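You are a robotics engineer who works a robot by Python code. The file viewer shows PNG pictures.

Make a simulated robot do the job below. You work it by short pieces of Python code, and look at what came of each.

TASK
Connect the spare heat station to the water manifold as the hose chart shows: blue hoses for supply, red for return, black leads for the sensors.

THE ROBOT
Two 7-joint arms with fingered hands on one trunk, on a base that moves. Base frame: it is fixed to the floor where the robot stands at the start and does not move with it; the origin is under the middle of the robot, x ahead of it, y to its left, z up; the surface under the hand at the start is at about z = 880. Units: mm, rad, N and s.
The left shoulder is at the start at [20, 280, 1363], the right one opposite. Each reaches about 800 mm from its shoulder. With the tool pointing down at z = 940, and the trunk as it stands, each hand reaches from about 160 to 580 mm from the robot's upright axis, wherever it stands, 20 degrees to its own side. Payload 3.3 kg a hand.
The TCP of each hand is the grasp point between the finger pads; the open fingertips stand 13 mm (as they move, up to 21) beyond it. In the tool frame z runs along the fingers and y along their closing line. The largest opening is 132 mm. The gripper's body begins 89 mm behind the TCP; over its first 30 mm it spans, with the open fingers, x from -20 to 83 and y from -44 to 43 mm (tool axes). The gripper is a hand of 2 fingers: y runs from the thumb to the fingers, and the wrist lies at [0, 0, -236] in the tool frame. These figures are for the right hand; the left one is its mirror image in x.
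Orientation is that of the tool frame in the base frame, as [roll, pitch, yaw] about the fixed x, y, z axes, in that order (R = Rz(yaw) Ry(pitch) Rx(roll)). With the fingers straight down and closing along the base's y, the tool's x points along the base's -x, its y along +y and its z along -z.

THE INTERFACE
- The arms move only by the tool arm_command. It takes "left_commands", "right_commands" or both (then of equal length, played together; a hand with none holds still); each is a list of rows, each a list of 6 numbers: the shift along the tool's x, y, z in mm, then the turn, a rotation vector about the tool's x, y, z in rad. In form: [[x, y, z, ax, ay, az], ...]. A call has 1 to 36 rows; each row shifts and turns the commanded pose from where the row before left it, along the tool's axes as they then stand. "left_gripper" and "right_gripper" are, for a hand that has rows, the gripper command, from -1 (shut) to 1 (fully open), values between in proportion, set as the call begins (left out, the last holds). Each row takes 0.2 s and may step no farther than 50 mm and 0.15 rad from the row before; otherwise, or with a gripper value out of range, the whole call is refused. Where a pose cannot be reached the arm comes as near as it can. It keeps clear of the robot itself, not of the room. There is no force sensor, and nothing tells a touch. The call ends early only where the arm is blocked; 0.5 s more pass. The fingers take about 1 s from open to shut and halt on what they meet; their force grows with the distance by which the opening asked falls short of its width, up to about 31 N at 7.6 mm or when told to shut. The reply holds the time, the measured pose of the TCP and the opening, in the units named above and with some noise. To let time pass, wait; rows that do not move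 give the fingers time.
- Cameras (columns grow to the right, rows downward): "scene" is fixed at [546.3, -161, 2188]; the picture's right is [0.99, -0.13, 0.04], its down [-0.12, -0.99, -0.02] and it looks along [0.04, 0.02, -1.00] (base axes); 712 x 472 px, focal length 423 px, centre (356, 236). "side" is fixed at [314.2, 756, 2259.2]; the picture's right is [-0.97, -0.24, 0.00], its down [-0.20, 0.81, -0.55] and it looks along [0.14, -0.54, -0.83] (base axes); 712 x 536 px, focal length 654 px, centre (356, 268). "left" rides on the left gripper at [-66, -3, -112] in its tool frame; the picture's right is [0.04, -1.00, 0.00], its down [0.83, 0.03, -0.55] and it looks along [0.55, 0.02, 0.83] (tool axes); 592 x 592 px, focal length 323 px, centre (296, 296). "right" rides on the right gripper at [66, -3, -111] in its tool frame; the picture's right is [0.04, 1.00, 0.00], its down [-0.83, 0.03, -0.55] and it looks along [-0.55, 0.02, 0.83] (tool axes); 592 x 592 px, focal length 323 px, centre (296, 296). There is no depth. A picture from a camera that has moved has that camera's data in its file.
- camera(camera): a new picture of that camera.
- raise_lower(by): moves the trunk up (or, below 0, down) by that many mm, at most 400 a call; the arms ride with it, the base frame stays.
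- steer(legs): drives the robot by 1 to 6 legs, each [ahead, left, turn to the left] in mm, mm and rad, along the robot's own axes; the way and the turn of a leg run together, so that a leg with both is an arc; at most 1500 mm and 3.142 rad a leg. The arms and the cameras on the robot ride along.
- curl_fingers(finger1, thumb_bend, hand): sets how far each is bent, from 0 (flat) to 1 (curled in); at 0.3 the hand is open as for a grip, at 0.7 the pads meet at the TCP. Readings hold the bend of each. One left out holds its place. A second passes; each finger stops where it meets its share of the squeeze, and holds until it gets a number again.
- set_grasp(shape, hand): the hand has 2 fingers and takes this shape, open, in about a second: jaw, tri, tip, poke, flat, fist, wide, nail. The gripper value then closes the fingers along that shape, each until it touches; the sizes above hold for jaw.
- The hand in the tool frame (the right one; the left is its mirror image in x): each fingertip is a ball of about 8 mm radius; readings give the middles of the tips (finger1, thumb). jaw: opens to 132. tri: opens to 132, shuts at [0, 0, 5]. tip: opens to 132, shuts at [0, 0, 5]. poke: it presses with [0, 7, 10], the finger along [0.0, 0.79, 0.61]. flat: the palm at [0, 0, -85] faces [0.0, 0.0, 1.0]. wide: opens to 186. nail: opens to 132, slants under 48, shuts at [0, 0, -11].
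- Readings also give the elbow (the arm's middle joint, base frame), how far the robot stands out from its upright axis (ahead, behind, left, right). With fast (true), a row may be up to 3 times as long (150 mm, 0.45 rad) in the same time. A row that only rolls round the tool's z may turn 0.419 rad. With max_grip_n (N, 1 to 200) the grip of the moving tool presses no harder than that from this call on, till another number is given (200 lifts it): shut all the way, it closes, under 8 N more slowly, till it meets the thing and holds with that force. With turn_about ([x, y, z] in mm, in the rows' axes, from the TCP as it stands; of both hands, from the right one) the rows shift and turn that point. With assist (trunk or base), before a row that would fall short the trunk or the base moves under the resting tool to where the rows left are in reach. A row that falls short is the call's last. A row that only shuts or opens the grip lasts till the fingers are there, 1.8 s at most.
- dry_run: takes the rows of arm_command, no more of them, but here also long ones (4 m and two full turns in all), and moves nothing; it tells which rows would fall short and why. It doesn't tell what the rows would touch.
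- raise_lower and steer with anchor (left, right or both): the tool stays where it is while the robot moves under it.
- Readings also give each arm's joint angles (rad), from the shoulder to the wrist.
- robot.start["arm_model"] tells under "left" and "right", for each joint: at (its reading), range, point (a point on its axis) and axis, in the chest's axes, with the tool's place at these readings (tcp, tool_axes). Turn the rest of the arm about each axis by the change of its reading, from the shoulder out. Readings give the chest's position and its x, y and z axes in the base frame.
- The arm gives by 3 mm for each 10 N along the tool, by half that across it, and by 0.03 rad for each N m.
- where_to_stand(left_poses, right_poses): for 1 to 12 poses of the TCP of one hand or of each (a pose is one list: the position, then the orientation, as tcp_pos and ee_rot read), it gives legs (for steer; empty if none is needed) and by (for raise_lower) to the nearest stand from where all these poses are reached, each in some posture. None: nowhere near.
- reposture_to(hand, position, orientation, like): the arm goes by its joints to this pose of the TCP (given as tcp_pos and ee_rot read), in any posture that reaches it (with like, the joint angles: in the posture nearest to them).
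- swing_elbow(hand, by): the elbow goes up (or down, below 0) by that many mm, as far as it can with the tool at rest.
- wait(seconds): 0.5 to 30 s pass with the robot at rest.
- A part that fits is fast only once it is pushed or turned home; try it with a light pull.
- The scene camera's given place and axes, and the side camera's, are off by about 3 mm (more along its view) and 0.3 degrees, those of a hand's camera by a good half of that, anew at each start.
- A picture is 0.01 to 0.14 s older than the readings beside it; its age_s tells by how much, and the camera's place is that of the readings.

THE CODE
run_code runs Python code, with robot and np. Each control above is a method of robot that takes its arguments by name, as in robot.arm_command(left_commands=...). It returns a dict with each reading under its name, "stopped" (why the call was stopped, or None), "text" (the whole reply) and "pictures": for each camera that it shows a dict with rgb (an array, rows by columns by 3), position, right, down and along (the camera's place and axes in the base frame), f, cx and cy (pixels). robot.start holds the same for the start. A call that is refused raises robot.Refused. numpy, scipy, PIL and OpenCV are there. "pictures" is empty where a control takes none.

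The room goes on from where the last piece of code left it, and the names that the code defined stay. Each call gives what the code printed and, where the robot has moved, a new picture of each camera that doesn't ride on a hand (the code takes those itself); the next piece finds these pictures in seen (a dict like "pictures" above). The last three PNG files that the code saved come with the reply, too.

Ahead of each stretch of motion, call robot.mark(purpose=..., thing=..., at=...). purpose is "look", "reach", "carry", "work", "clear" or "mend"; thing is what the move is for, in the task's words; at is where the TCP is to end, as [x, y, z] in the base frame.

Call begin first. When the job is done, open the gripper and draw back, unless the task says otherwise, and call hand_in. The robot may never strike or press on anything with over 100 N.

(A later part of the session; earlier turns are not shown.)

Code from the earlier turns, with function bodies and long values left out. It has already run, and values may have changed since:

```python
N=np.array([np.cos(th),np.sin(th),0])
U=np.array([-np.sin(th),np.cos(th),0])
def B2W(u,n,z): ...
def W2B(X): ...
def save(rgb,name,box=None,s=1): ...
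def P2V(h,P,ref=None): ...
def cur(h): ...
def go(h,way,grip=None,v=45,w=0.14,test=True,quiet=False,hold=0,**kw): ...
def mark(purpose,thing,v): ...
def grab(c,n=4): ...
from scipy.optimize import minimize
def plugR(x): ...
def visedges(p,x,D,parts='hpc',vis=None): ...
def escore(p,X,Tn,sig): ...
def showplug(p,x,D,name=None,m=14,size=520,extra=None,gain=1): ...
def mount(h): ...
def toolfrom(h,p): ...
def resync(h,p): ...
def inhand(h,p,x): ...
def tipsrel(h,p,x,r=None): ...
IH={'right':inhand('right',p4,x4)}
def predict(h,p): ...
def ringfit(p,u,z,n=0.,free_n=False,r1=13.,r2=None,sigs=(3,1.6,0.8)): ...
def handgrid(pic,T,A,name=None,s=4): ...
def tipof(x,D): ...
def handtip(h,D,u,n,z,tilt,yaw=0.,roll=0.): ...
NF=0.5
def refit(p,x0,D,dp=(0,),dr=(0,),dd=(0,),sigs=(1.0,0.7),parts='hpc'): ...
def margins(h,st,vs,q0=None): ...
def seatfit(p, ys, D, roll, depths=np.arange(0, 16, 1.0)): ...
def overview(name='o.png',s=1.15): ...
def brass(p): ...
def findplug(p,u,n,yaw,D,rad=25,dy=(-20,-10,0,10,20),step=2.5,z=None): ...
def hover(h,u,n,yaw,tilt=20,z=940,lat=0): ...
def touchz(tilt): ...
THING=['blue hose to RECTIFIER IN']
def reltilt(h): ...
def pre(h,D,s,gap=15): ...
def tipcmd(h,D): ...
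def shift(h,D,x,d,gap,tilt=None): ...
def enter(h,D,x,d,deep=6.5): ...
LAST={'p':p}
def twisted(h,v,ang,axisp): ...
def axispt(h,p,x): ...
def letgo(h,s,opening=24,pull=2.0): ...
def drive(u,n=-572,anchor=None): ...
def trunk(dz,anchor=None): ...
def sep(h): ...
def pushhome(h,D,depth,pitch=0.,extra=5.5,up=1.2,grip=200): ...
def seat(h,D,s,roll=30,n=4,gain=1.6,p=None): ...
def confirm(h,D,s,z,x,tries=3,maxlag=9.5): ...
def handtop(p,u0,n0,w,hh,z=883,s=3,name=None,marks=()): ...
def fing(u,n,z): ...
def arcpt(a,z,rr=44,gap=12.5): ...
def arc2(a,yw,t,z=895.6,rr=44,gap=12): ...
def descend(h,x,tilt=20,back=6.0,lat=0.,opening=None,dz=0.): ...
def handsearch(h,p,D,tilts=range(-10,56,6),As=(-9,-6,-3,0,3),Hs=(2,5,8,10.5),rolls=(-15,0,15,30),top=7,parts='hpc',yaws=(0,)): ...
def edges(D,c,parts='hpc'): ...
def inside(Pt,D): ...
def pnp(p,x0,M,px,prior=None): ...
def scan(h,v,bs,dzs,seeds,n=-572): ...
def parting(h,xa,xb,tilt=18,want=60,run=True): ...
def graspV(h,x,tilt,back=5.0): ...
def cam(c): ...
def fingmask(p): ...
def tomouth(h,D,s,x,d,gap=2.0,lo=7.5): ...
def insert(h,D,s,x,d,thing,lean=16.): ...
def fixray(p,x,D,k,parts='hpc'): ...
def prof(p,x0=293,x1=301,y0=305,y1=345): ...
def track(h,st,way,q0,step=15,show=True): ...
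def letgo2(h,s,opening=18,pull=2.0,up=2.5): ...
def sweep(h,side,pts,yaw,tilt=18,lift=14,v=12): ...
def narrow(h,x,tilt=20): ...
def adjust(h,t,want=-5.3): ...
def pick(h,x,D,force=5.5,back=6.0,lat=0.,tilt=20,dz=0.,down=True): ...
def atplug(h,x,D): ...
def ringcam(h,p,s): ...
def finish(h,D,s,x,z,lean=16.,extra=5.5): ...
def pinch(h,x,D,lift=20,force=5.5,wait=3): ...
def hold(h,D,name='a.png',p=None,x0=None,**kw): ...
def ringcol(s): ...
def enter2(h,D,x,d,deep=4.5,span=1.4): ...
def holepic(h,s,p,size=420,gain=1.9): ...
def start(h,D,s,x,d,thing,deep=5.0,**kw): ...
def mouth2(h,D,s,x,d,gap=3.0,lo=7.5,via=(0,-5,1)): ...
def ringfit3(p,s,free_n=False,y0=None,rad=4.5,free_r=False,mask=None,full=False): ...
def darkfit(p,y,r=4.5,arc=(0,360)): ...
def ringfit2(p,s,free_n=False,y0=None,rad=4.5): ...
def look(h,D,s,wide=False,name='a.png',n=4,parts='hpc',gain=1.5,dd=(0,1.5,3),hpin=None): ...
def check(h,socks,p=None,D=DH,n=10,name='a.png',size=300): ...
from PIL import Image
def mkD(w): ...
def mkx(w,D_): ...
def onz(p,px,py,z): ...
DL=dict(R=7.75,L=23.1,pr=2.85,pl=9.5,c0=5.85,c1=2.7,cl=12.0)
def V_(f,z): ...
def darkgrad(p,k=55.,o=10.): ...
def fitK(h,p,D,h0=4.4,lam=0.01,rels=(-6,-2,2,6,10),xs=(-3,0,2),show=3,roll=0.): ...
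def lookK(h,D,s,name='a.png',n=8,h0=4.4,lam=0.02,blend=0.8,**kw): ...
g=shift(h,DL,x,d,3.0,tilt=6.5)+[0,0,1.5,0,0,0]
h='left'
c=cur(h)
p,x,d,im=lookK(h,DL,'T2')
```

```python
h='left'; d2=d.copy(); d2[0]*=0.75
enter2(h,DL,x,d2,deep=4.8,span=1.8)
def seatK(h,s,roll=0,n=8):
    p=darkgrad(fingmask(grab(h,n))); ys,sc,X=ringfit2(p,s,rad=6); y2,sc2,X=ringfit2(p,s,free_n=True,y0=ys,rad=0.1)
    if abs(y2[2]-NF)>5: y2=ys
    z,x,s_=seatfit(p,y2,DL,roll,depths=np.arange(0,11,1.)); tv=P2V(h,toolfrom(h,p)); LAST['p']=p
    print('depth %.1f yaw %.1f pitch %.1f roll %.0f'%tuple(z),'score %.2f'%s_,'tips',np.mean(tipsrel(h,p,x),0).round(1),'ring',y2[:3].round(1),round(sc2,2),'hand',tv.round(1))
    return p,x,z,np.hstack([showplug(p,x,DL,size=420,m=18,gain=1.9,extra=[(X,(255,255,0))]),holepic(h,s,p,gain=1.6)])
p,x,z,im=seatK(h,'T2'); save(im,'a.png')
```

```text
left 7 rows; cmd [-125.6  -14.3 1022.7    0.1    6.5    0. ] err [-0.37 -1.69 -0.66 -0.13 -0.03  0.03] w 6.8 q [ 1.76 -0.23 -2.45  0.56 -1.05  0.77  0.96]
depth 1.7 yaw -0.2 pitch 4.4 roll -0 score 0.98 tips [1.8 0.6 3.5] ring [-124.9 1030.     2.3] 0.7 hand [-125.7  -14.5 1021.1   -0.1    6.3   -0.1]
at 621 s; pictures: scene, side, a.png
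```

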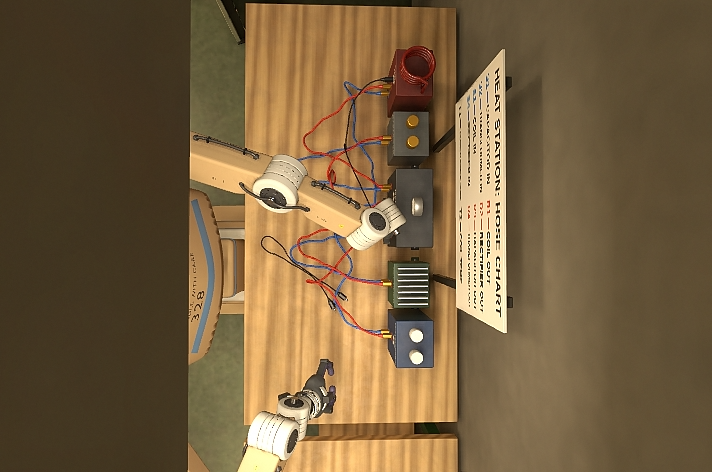

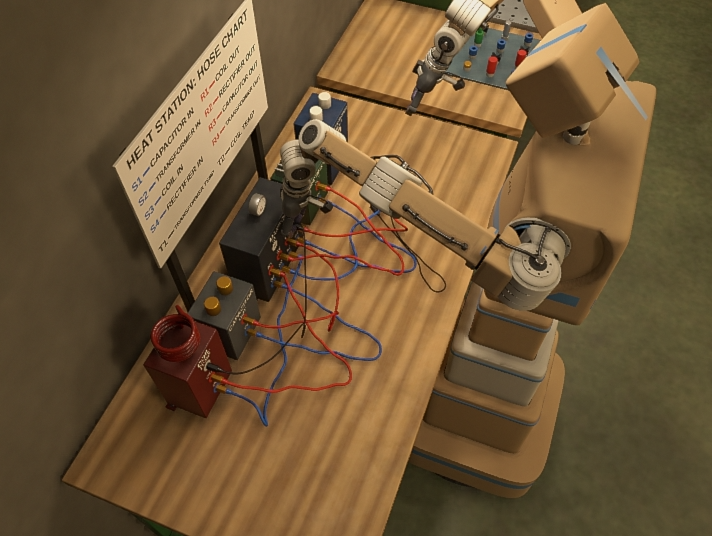

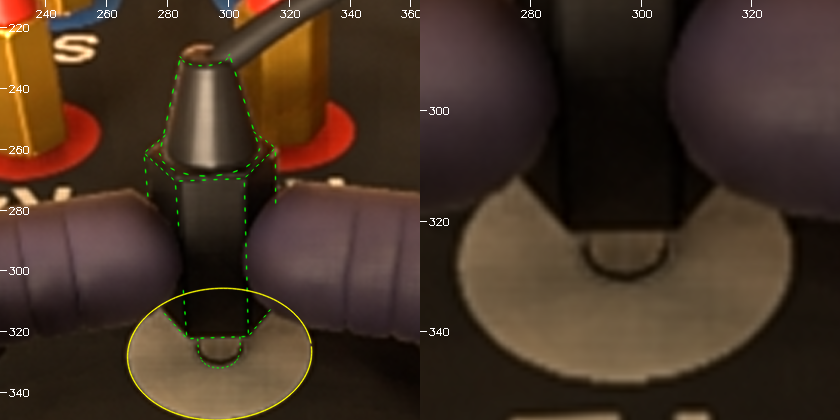

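```python
h='left'; c=cur(h)
go(h,[c+[0,1.8,0.6,0,0,0],c+[0,3.0,1.3,0,1.5,0],c+[0,4.6,1.5,0,6.5,0]],v=2.5,w=0.06,hold=1,grip=-1,max_grip_n=14)
p,x,z,im=seatK(h,'T2'); save(im,'a.png')
```

```text
left 5 rows; cmd [-125.6   -9.7 1024.2    0.1   13.     0. ] err [-0.58 -3.95 -1.76  0.01 -0.39  0.14] w 6.1 q [ 1.8  -0.07 -2.17  0.85 -1.1   0.38  1.  ]
depth 2.7 yaw -0.1 pitch 4.1 roll 1 score 0.90 tips [2.6 0.8 3.6] ring [-124.5 1032.5    2.3] 0.69 hand [-125.   -11.5 1024.     0.1   12.5    0.1]
at 623 s; pictures: scene, side, a.png
```

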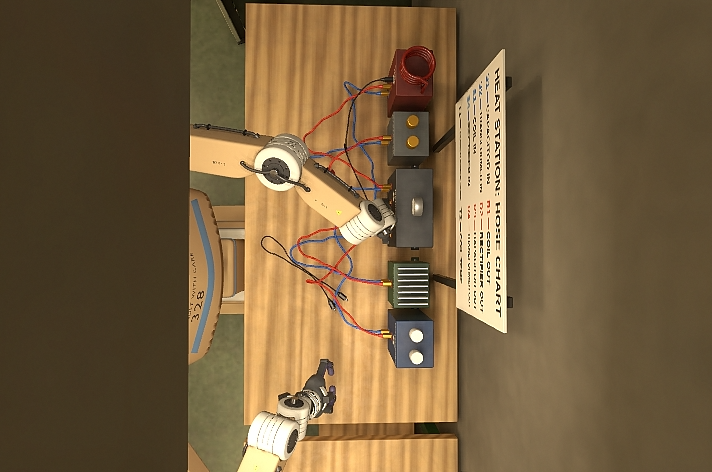

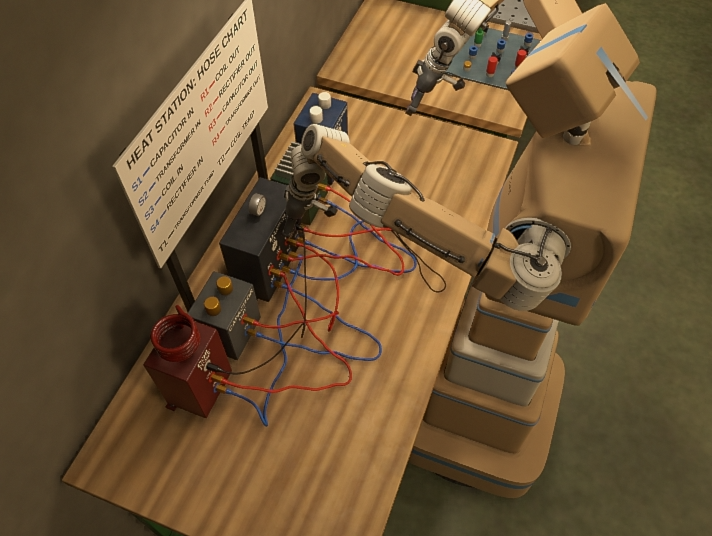

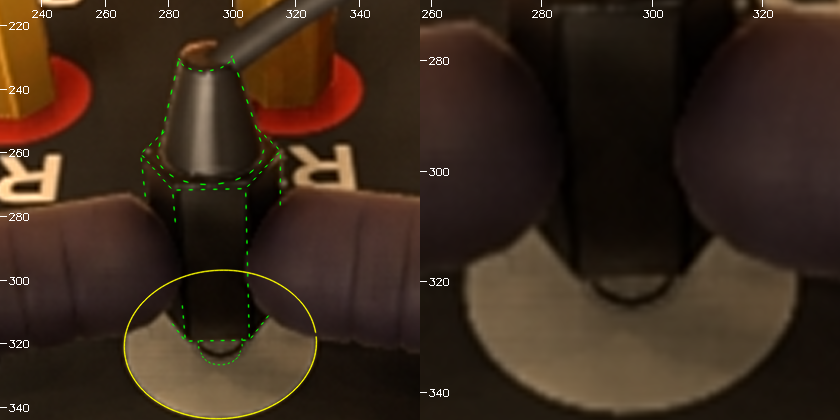

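```python
h='left'; c=cur(h)
go(h,[c+[0,0,1.2,0,0,0],c+[0,1.2,2.2,0,0,0],c+[0,3.5,2.4,0,0,0]],v=2,hold=1,grip=-1,max_grip_n=200)
p,x,z,im=seatK(h,'T2'); save(im,'a.png')
```

```text
left 5 rows; cmd [-125.6   -6.2 1026.6    0.1   13.     0. ] err [-0.12 -4.59 -2.06  0.01 -0.62  0.15] w 4.5 q [ 1.79 -0.09 -2.19  0.8  -1.1   0.41  0.99]
depth 6.5 yaw 0.2 pitch 2.7 roll -3 score 0.95 tips [2.3 1.1 4. ] ring [-126.1 1032.1    1.1] 0.69 hand [-126.7   -9.1 1024.2    0.1   12.3   -0.1]
at 624 s; pictures: scene, side, a.png
```

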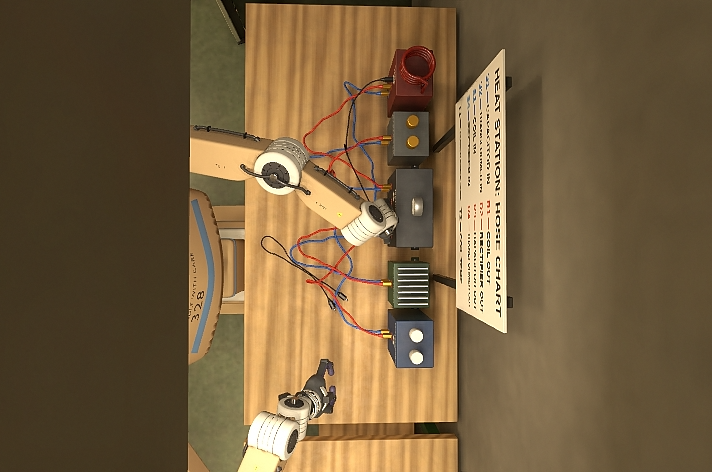

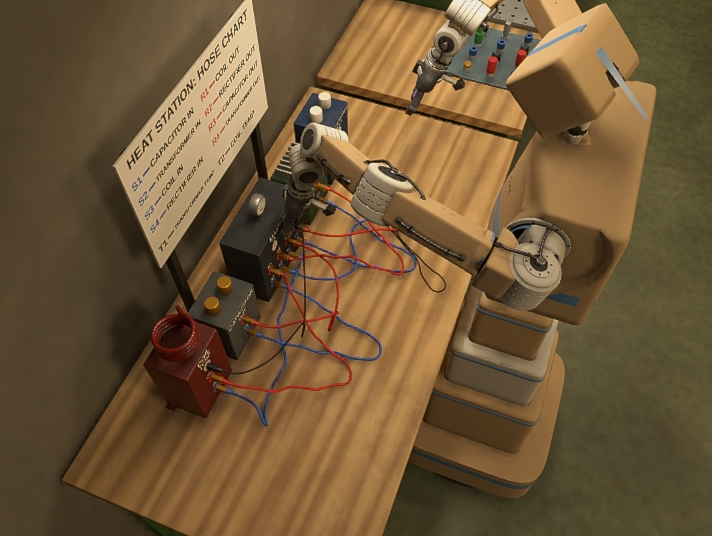

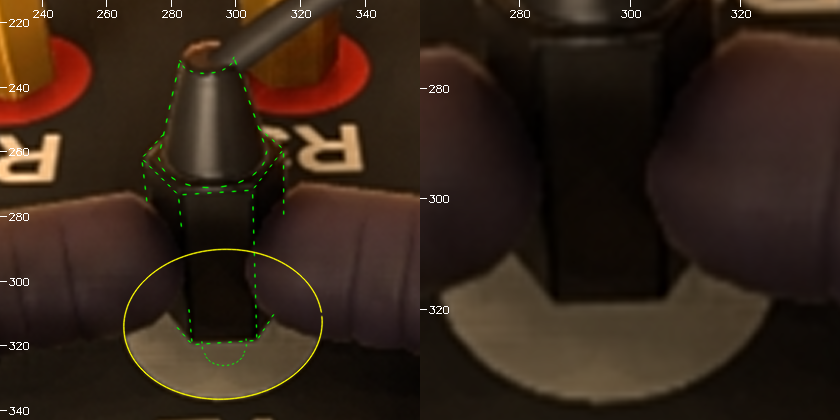

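```python
h='left'; c=cur(h)
go(h,[c+[0,4.6,0.6,0,0,0]],v=2.5,hold=1)
p,x,z,im=seatK(h,'T2'); save(im,'a.png'); p0=p
```

```text
left 3 rows; cmd [-125.6   -1.6 1027.2    0.1   13.     0. ] err [-0.82 -6.78 -2.16 -0.01 -0.91  0.03] w 4.4 q [ 1.78 -0.12 -2.22  0.74 -1.1   0.46  0.96]
depth 8.5 yaw 0.2 pitch 1.6 roll -2 score 0.92 tips [2.5 1.  3.8] ring [-125.2 1032.9    0.8] 0.69 hand [-125.8   -7.2 1025.2    0.1   12.     0. ]
at 625 s; pictures: scene, side, a.png
```

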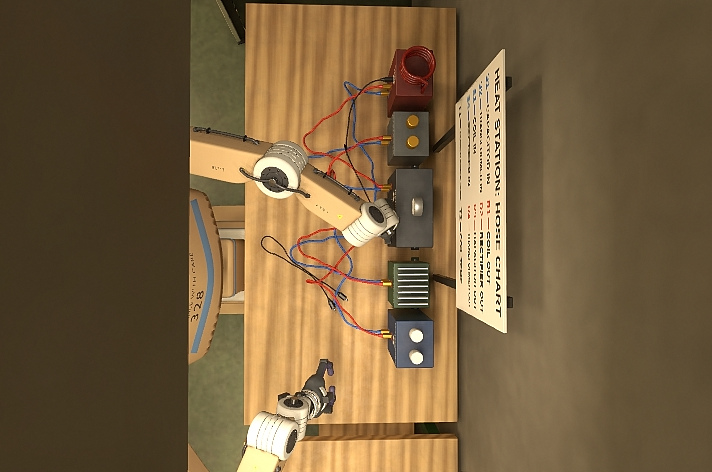

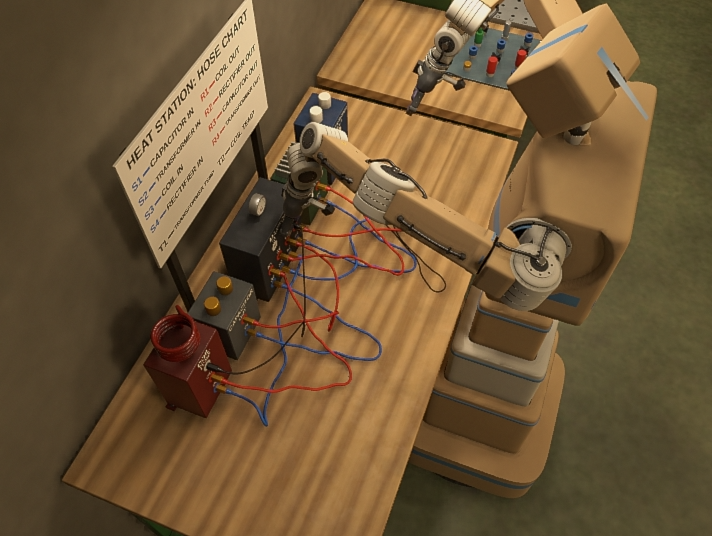

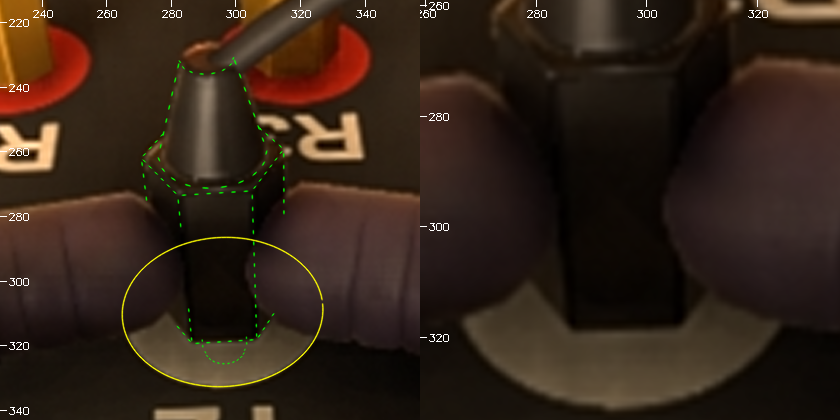

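```python
h='left'; c=cur(h)
go(h,[c+[0.2,2.2,0.2,0,0,0]],v=3,hold=1)
p,x,z,im=seatK(h,'T2'); save(np.hstack([im,holepic(h,'T2',p0,gain=1.6)]),'a.png'); p1=p
Image.fromarray(np.clip(np.rot90(p['rgb'],2)[170:370,130:460]*2.2,0,255).astype(np.uint8)).resize((1320,800),Image.LANCZOS).save('b.png')
```

```text
left 2 rows; cmd [-125.4    0.6 1027.4    0.1   13.     0. ] err [-1.09 -8.67 -2.46 -0.13 -0.91  0.03] w 4.5 q [ 1.78 -0.13 -2.23  0.72 -1.09  0.47  0.96]
depth 8.6 yaw 0.0 pitch 4.2 roll -2 score 1.01 tips [1.9 0.5 4.8] ring [-125.3 1032.1    2. ] 0.7 hand [-125.8   -6.8 1025.1    0.    11.9   -0. ]
at 625 s; pictures: scene, side, a.png, b.png
```

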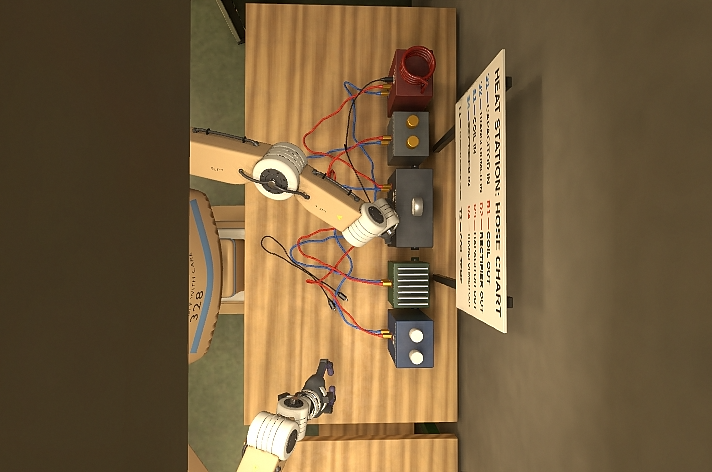

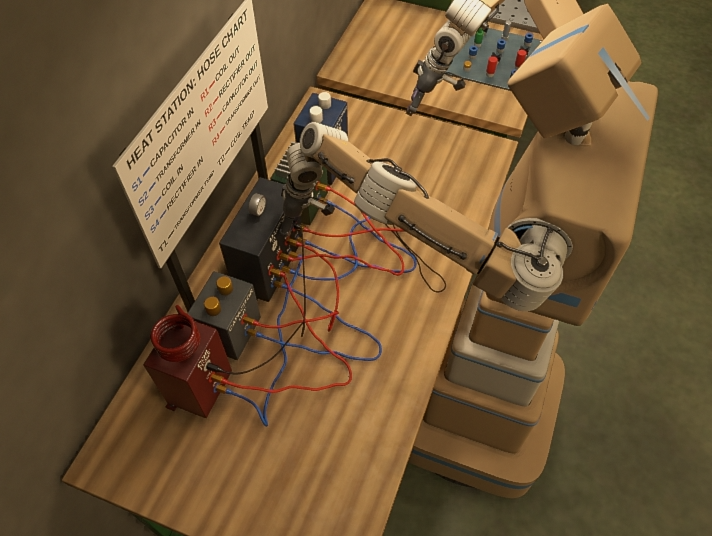

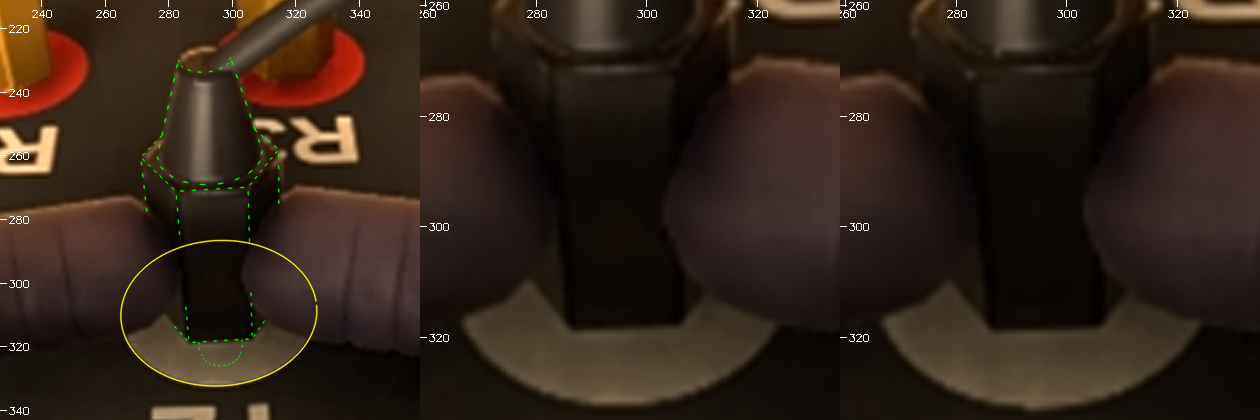

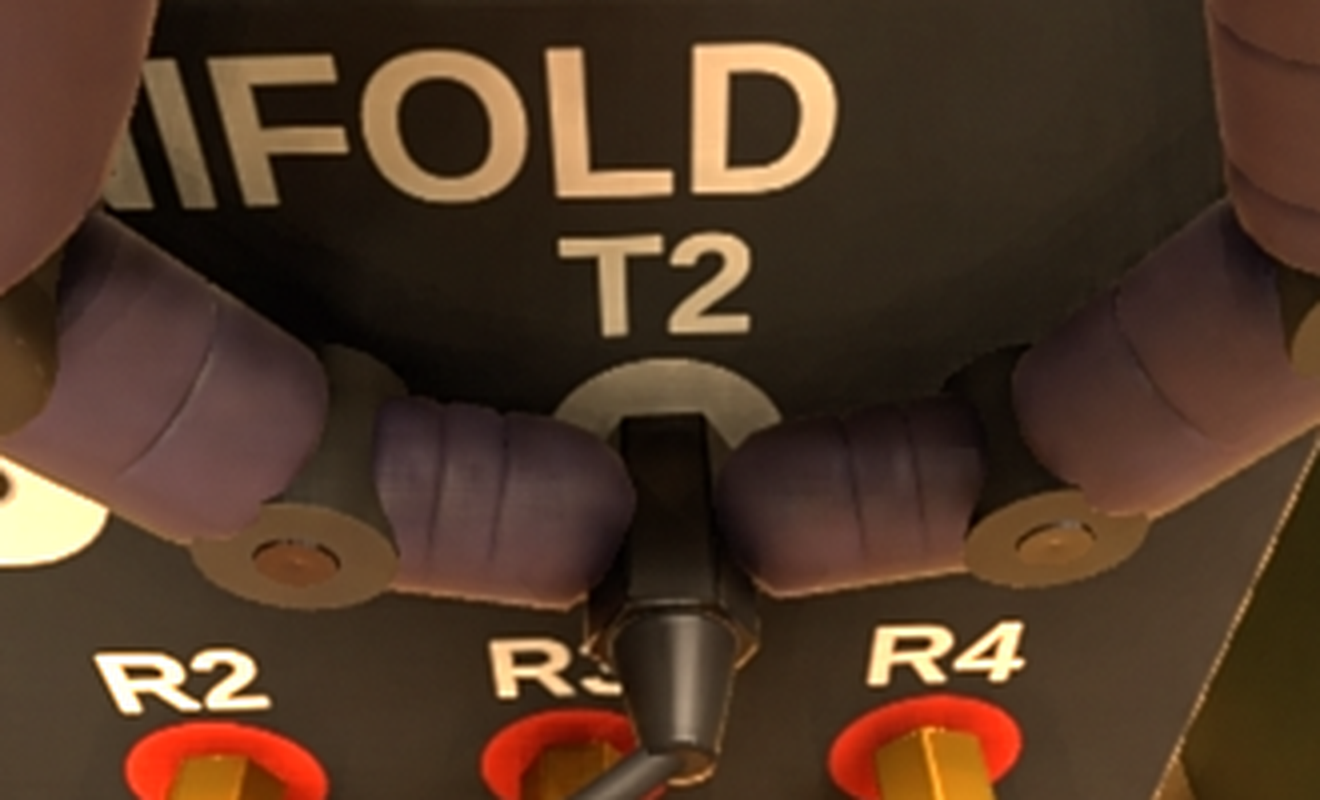

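```python
h='left'; s='T2'
g=letgo2(h,s,opening=24,up=1.5)
p,x,z,im=seatK(h,s); save(im,'a.png')
def gapK(p,s,D=DL):
    ys,sc,X=ringfit2(p,s,rad=6); y2,sc2,X=ringfit2(p,s,free_n=True,y0=ys,rad=0.1)
    def mkx(w):
        x=np.array([0,0,0,w[1],w[2],w[3]]); x[:3]=W2B(B2W(y2[0]+w[4],y2[2],y2[1])-plugR(x)[:,0]*(D['L']/2+w[0])); return x
    best=[]
    for g0 in (0,1,2.5):
      for r0 in (0,20,-20):
        w=np.array([g0,0,0,r0,0.])
        for sig in (1.2,0.7):
            v=visedges(p,mkx(w),D,'hc')[2]
            o=minimize(lambda ww:-escore(p,*visedges(p,mkx(ww),D,'hc',v)[:2],sig),w,method='Nelder-Mead',options=dict(initial_simplex=w+np.vstack([np.zeros(5),np.diag([.7,1.5,1.5,4,.3])]),xatol=.02,fatol=1e-4)); w=o.x
        best.append((-o.fun,w))
    best.sort(key=lambda a:-a[0]); print(s,'gap,yaw,pitch,roll,du',[(round(a,2),b.round(1).tolist()) for a,b in best[:2]],'ring',y2.round(1)); return mkx(best[0][1]),X
x,X=gapK(p,s); save(showplug(p,x,DL,size=600,m=14,gain=2.4,extra=[(X,(255,255,0))]),'b.png'); overview()
```

```text
pull: hand moved [-0.  -0.3  0. ] lag 2.2
sep 40.9 err [ 0.1 -0.9 -0.3]
depth 8.4 yaw 0.2 pitch 3.3 roll 1 score 0.95 tips [ 1.  -1.9  9.2] ring [-125.6 1030.6    1.2] 0.65 hand [-127.8   -8.3 1027.8    0.1   12.7    0. ]
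T2 gap,yaw,pitch,roll,du [(np.float64(0.96), [1.1, 0.4, 3.3, 1.8, 0.1]), (np.float64(0.96), [1.1, 0.4, 3.3, 1.8, 0.1])] ring [-125.6 1030.6    1.2   12.5]
at 629 s; pictures: scene, side, a.png, b.png, o.png
```

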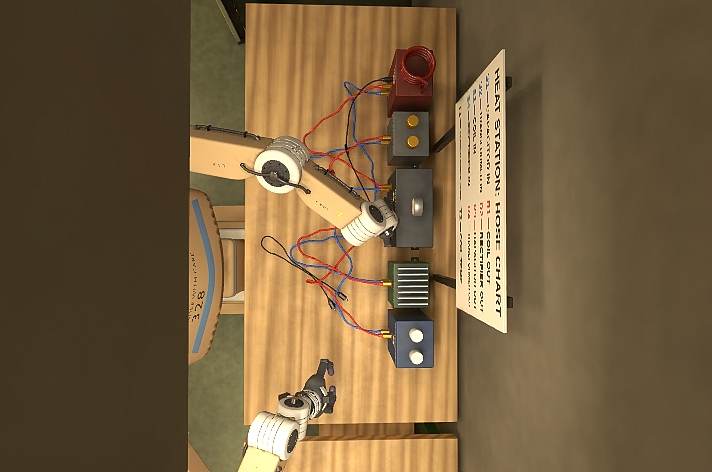

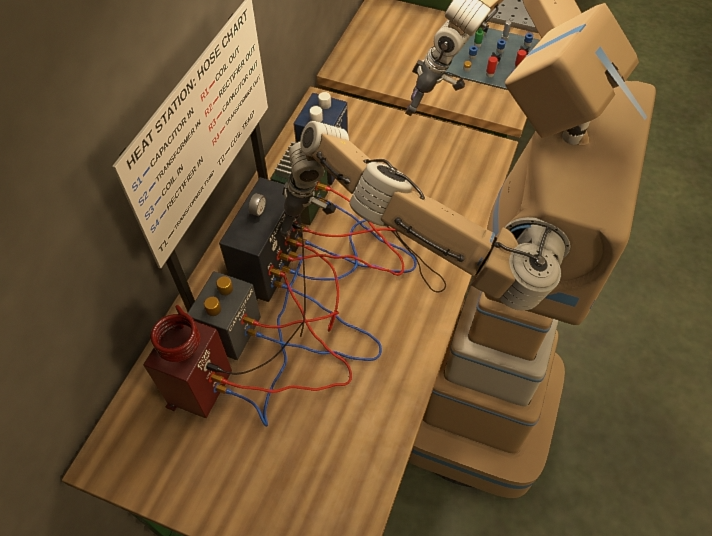

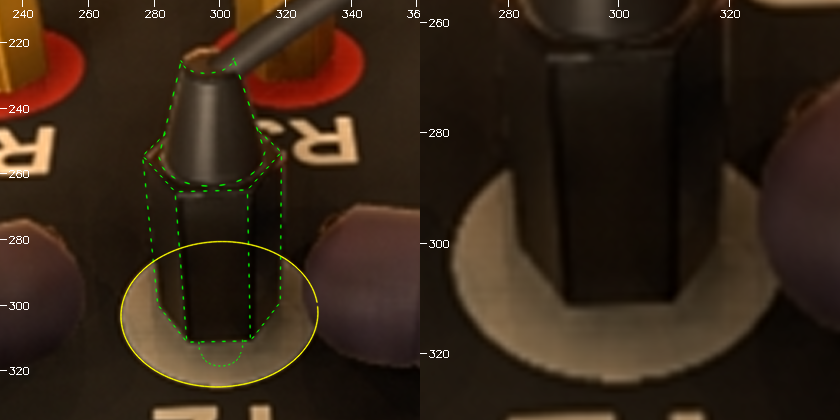

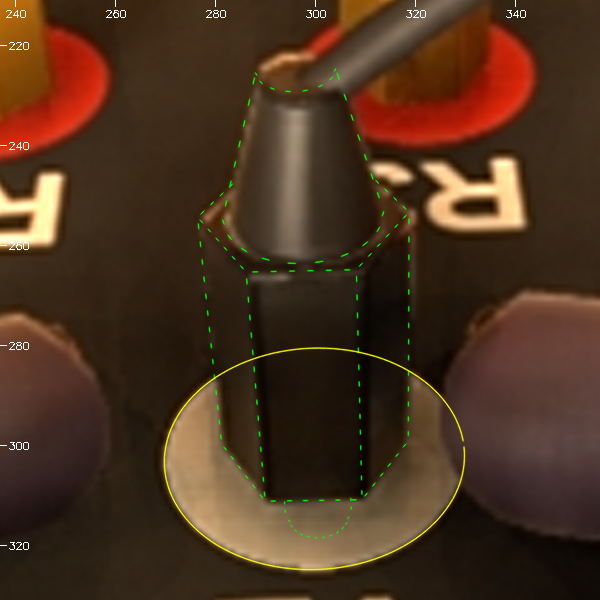

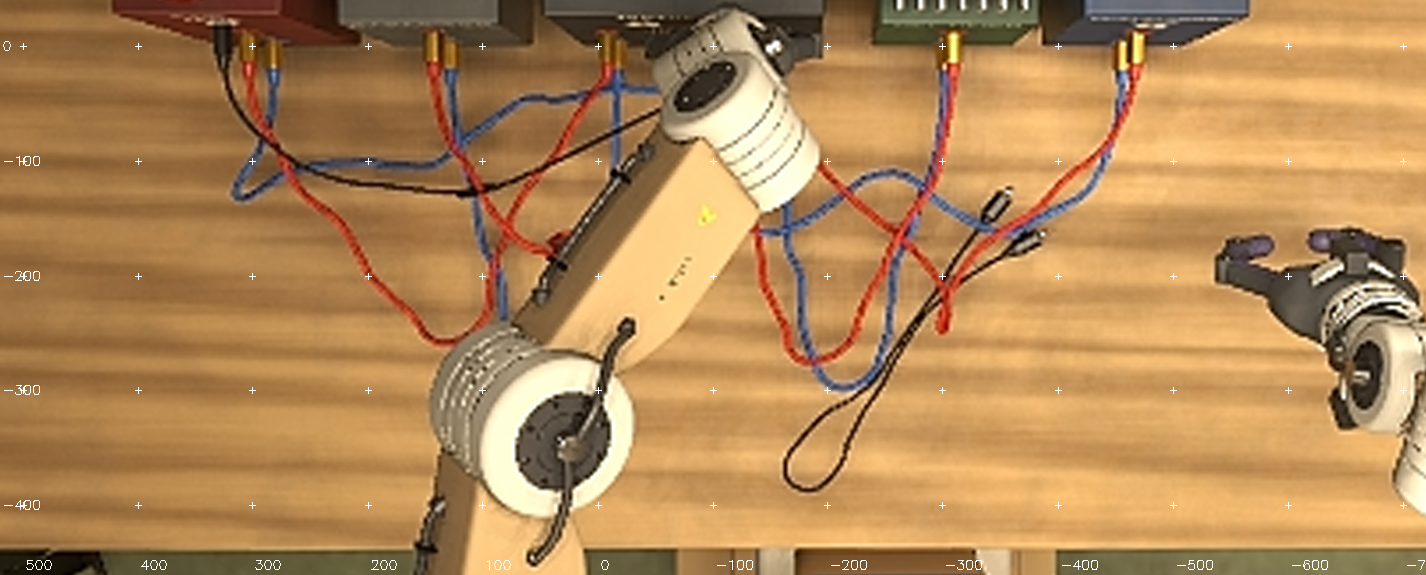

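```python
h='left'; s='T2'; t=np.mean(tipsrel(h,p,x),0); print(t); c=cur(h)
g=c+[-t[1]*0.9,-(t[0]+5.0),-(t[2]-3.0),0,1.5,0]; mark('work',THING[0],g+[0,2,0,0,0,0])
go(h,[g],v=5,hold=1)
p,x,z,im=seatK(h,s); save(im,'a.png')
```

```text
[ 0.95 -2.05  9.15]
left 3 rows; cmd [-125.1  -14.6 1022.     0.1   14.5   -0. ] err [-0.89 -0.36  0.45  0.17  0.05 -0.14] w 24.8 q [ 1.81 -0.01 -2.1   0.97 -1.09  0.27  1.05]
depth 8.3 yaw 0.2 pitch 1.6 roll 1 score 0.97 tips [-5.6  0.2  2.8] ring [-124.3 1031.8    1. ] 0.67 hand [-124.4  -14.3 1022.9    0.2   14.5   -0.3]
at 630 s; pictures: scene, side, a.png
```

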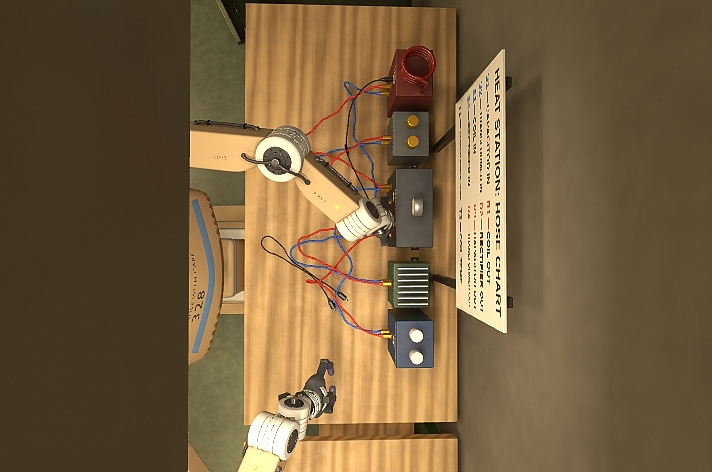

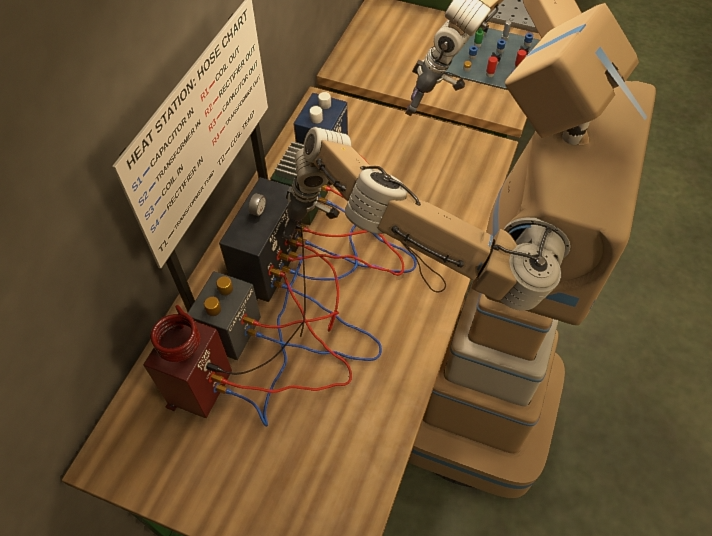

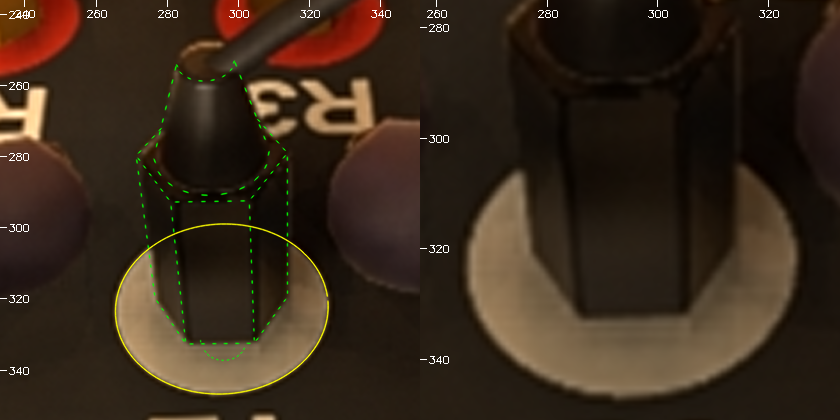

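```python
h='left'; s='T2'; c=cur(h); pA=p
go(h,[c],hold=1,grip=-1,max_grip_n=14,quiet=True); print(sep(h))
go(h,[c+[0,1,0.3,0,0,0],c+[0,8,2.2,0,0,0]],v=3,hold=1,grip=-1,max_grip_n=200)
p,x,z,im=seatK(h,s); save(np.hstack([im,holepic(h,s,pA,gain=1.6)]),'a.png'); print(sep(h))
```

```text
26.6
left 5 rows; cmd [-125.1   -6.6 1024.2    0.1   14.5   -0. ] err [-1.15 -4.8   0.05  0.13 -0.23 -0.09] w 8.0 q [ 1.8  -0.04 -2.13  0.89 -1.1   0.32  1.02]
depth 9.5 yaw 0.4 pitch 1.6 roll 2 score 0.96 tips [-2.4  0.4  3.2] ring [-125.7 1031.2    1.5] 0.68 hand [-126.3   -9.6 1023.5    0.1   14.1   -0.2]
26.0
at 633 s; pictures: scene, side, a.png
```

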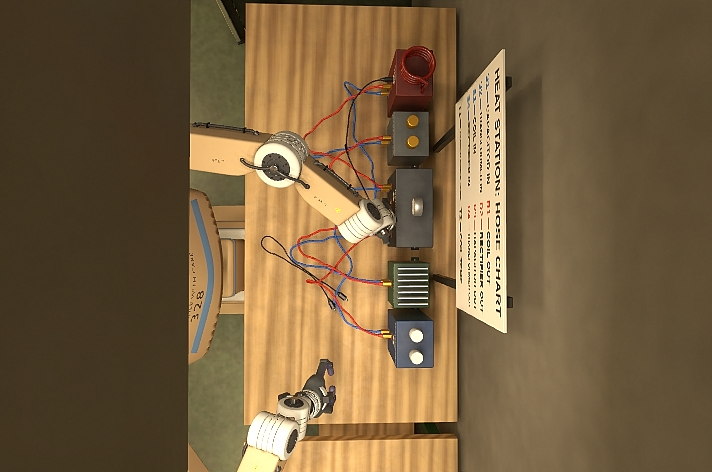

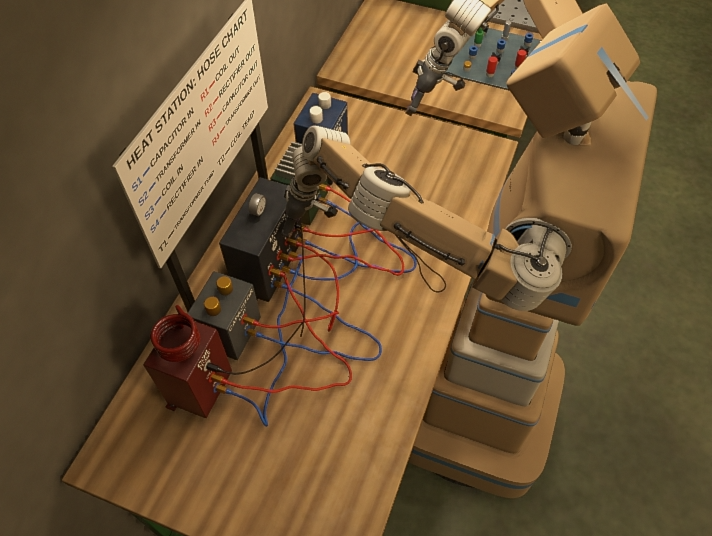

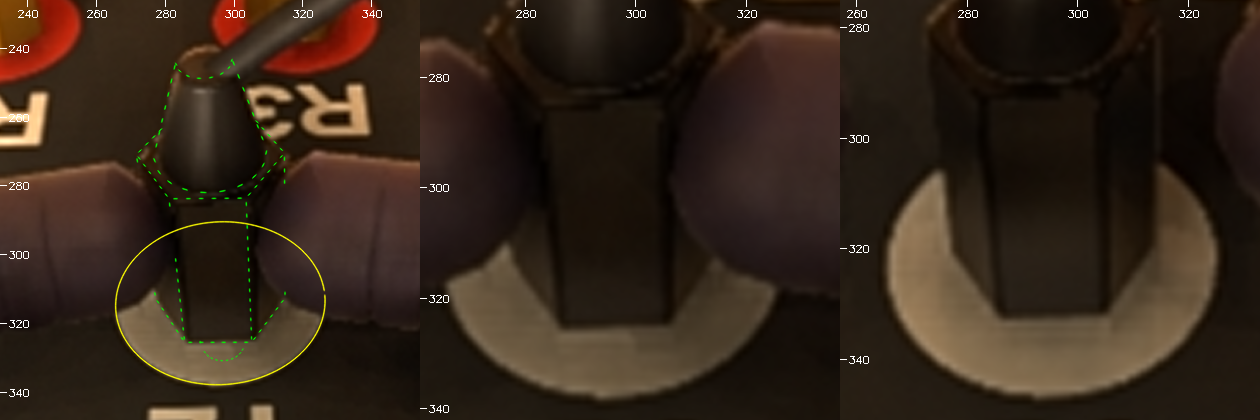

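```python
h='left'; s='T2'; c=cur(h); pB=p; z0=z.copy()
go(h,[c+[0.2,2.6,0.3,0,0,0]],v=3,hold=1)
p,x,z,im=seatK(h,s); save(np.hstack([im,holepic(h,s,pB,gain=1.6)]),'a.png')
if z[0]-z0[0]<0.6 and z[0]>8.9:
    g=letgo2(h,s,opening=24,up=1.5)
    p,x,z,im=seatK(h,s); save(im,'b.png'); x,X=gapK(p,s)
```

```text
left 2 rows; cmd [-124.9   -4.  1024.6    0.1   14.5   -0. ] err [-1.29 -6.9  -0.55 -0.03 -0.35 -0.03] w 7.8 q [ 1.79 -0.06 -2.14  0.86 -1.09  0.34  1.  ]
depth 9.1 yaw 0.3 pitch -0.4 roll 1 score 0.95 tips [-1.7 -0.3  2.4] ring [-125.6 1031.8    2.5] 0.69 hand [-126.1   -8.1 1023.9    0.    14.    -0.1]
pull: hand moved [-0.4 -0.3  0.8] lag 2.2
sep 39.8 err [-1.6 -1.2  1.3]
depth 9.3 yaw 1.1 pitch -0.0 roll 1 score 0.97 tips [-3.6 -1.5  6.6] ring [-124.4 1031.7    0.7] 0.68 hand [-127.   -11.9 1028.2    0.2   14.5   -0.4]
T2 gap,yaw,pitch,roll,du [(np.float64(0.97), [0.4, 1.2, -0.5, 1.0, 0.1]), (np.float64(0.97), [0.4, 1.2, -0.5, 1.0, 0.1])] ring [-124.4 1031.7    0.7   12.5]
at 636 s; pictures: scene, side, a.png, b.png
```

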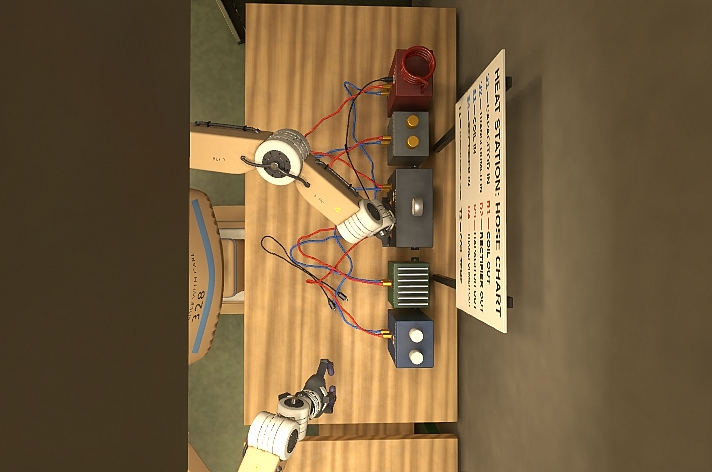

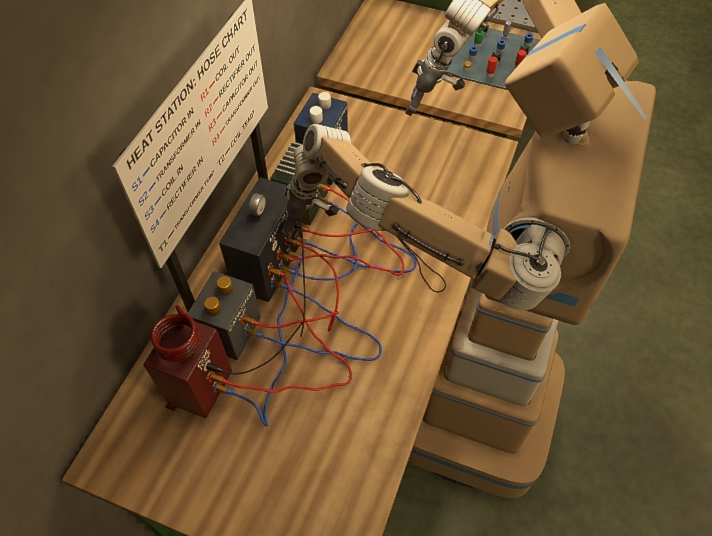

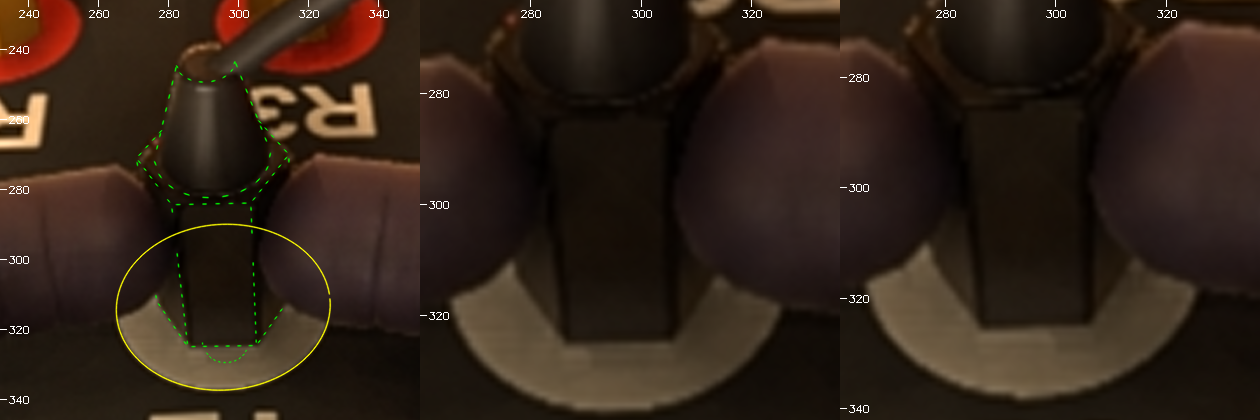

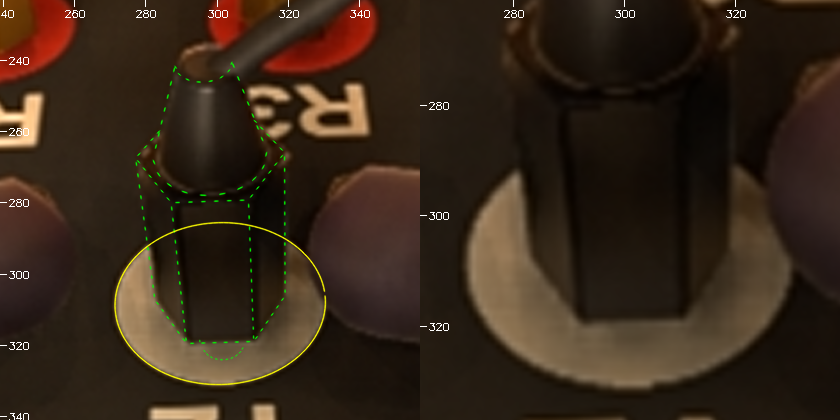

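```python
pr=fingmask(grab('right',6)); print(cur('right').round(1))
Image.fromarray(np.clip(np.rot90(pr['rgb'],0)*1.3,0,255).astype(np.uint8)).resize((1000,1000),Image.LANCZOS).save('a.png')
a=grab('scene',8); a['position']=a['position']+np.array([1.5,-11,0])
handtop(a,-120,-60,400,380,z=884,s=3,name='b.png')
sd=grab('side',8); Image.fromarray(np.clip(sd['rgb'][140:310,320:480]*1.3,0,255).astype(np.uint8)).resize((960,1020),Image.LANCZOS).save('c.png')
```

```text
[-531.5 -163.5 1103.7    4.6   19.9    0.2]
at 636 s; pictures: a.png, b.png, c.png
```

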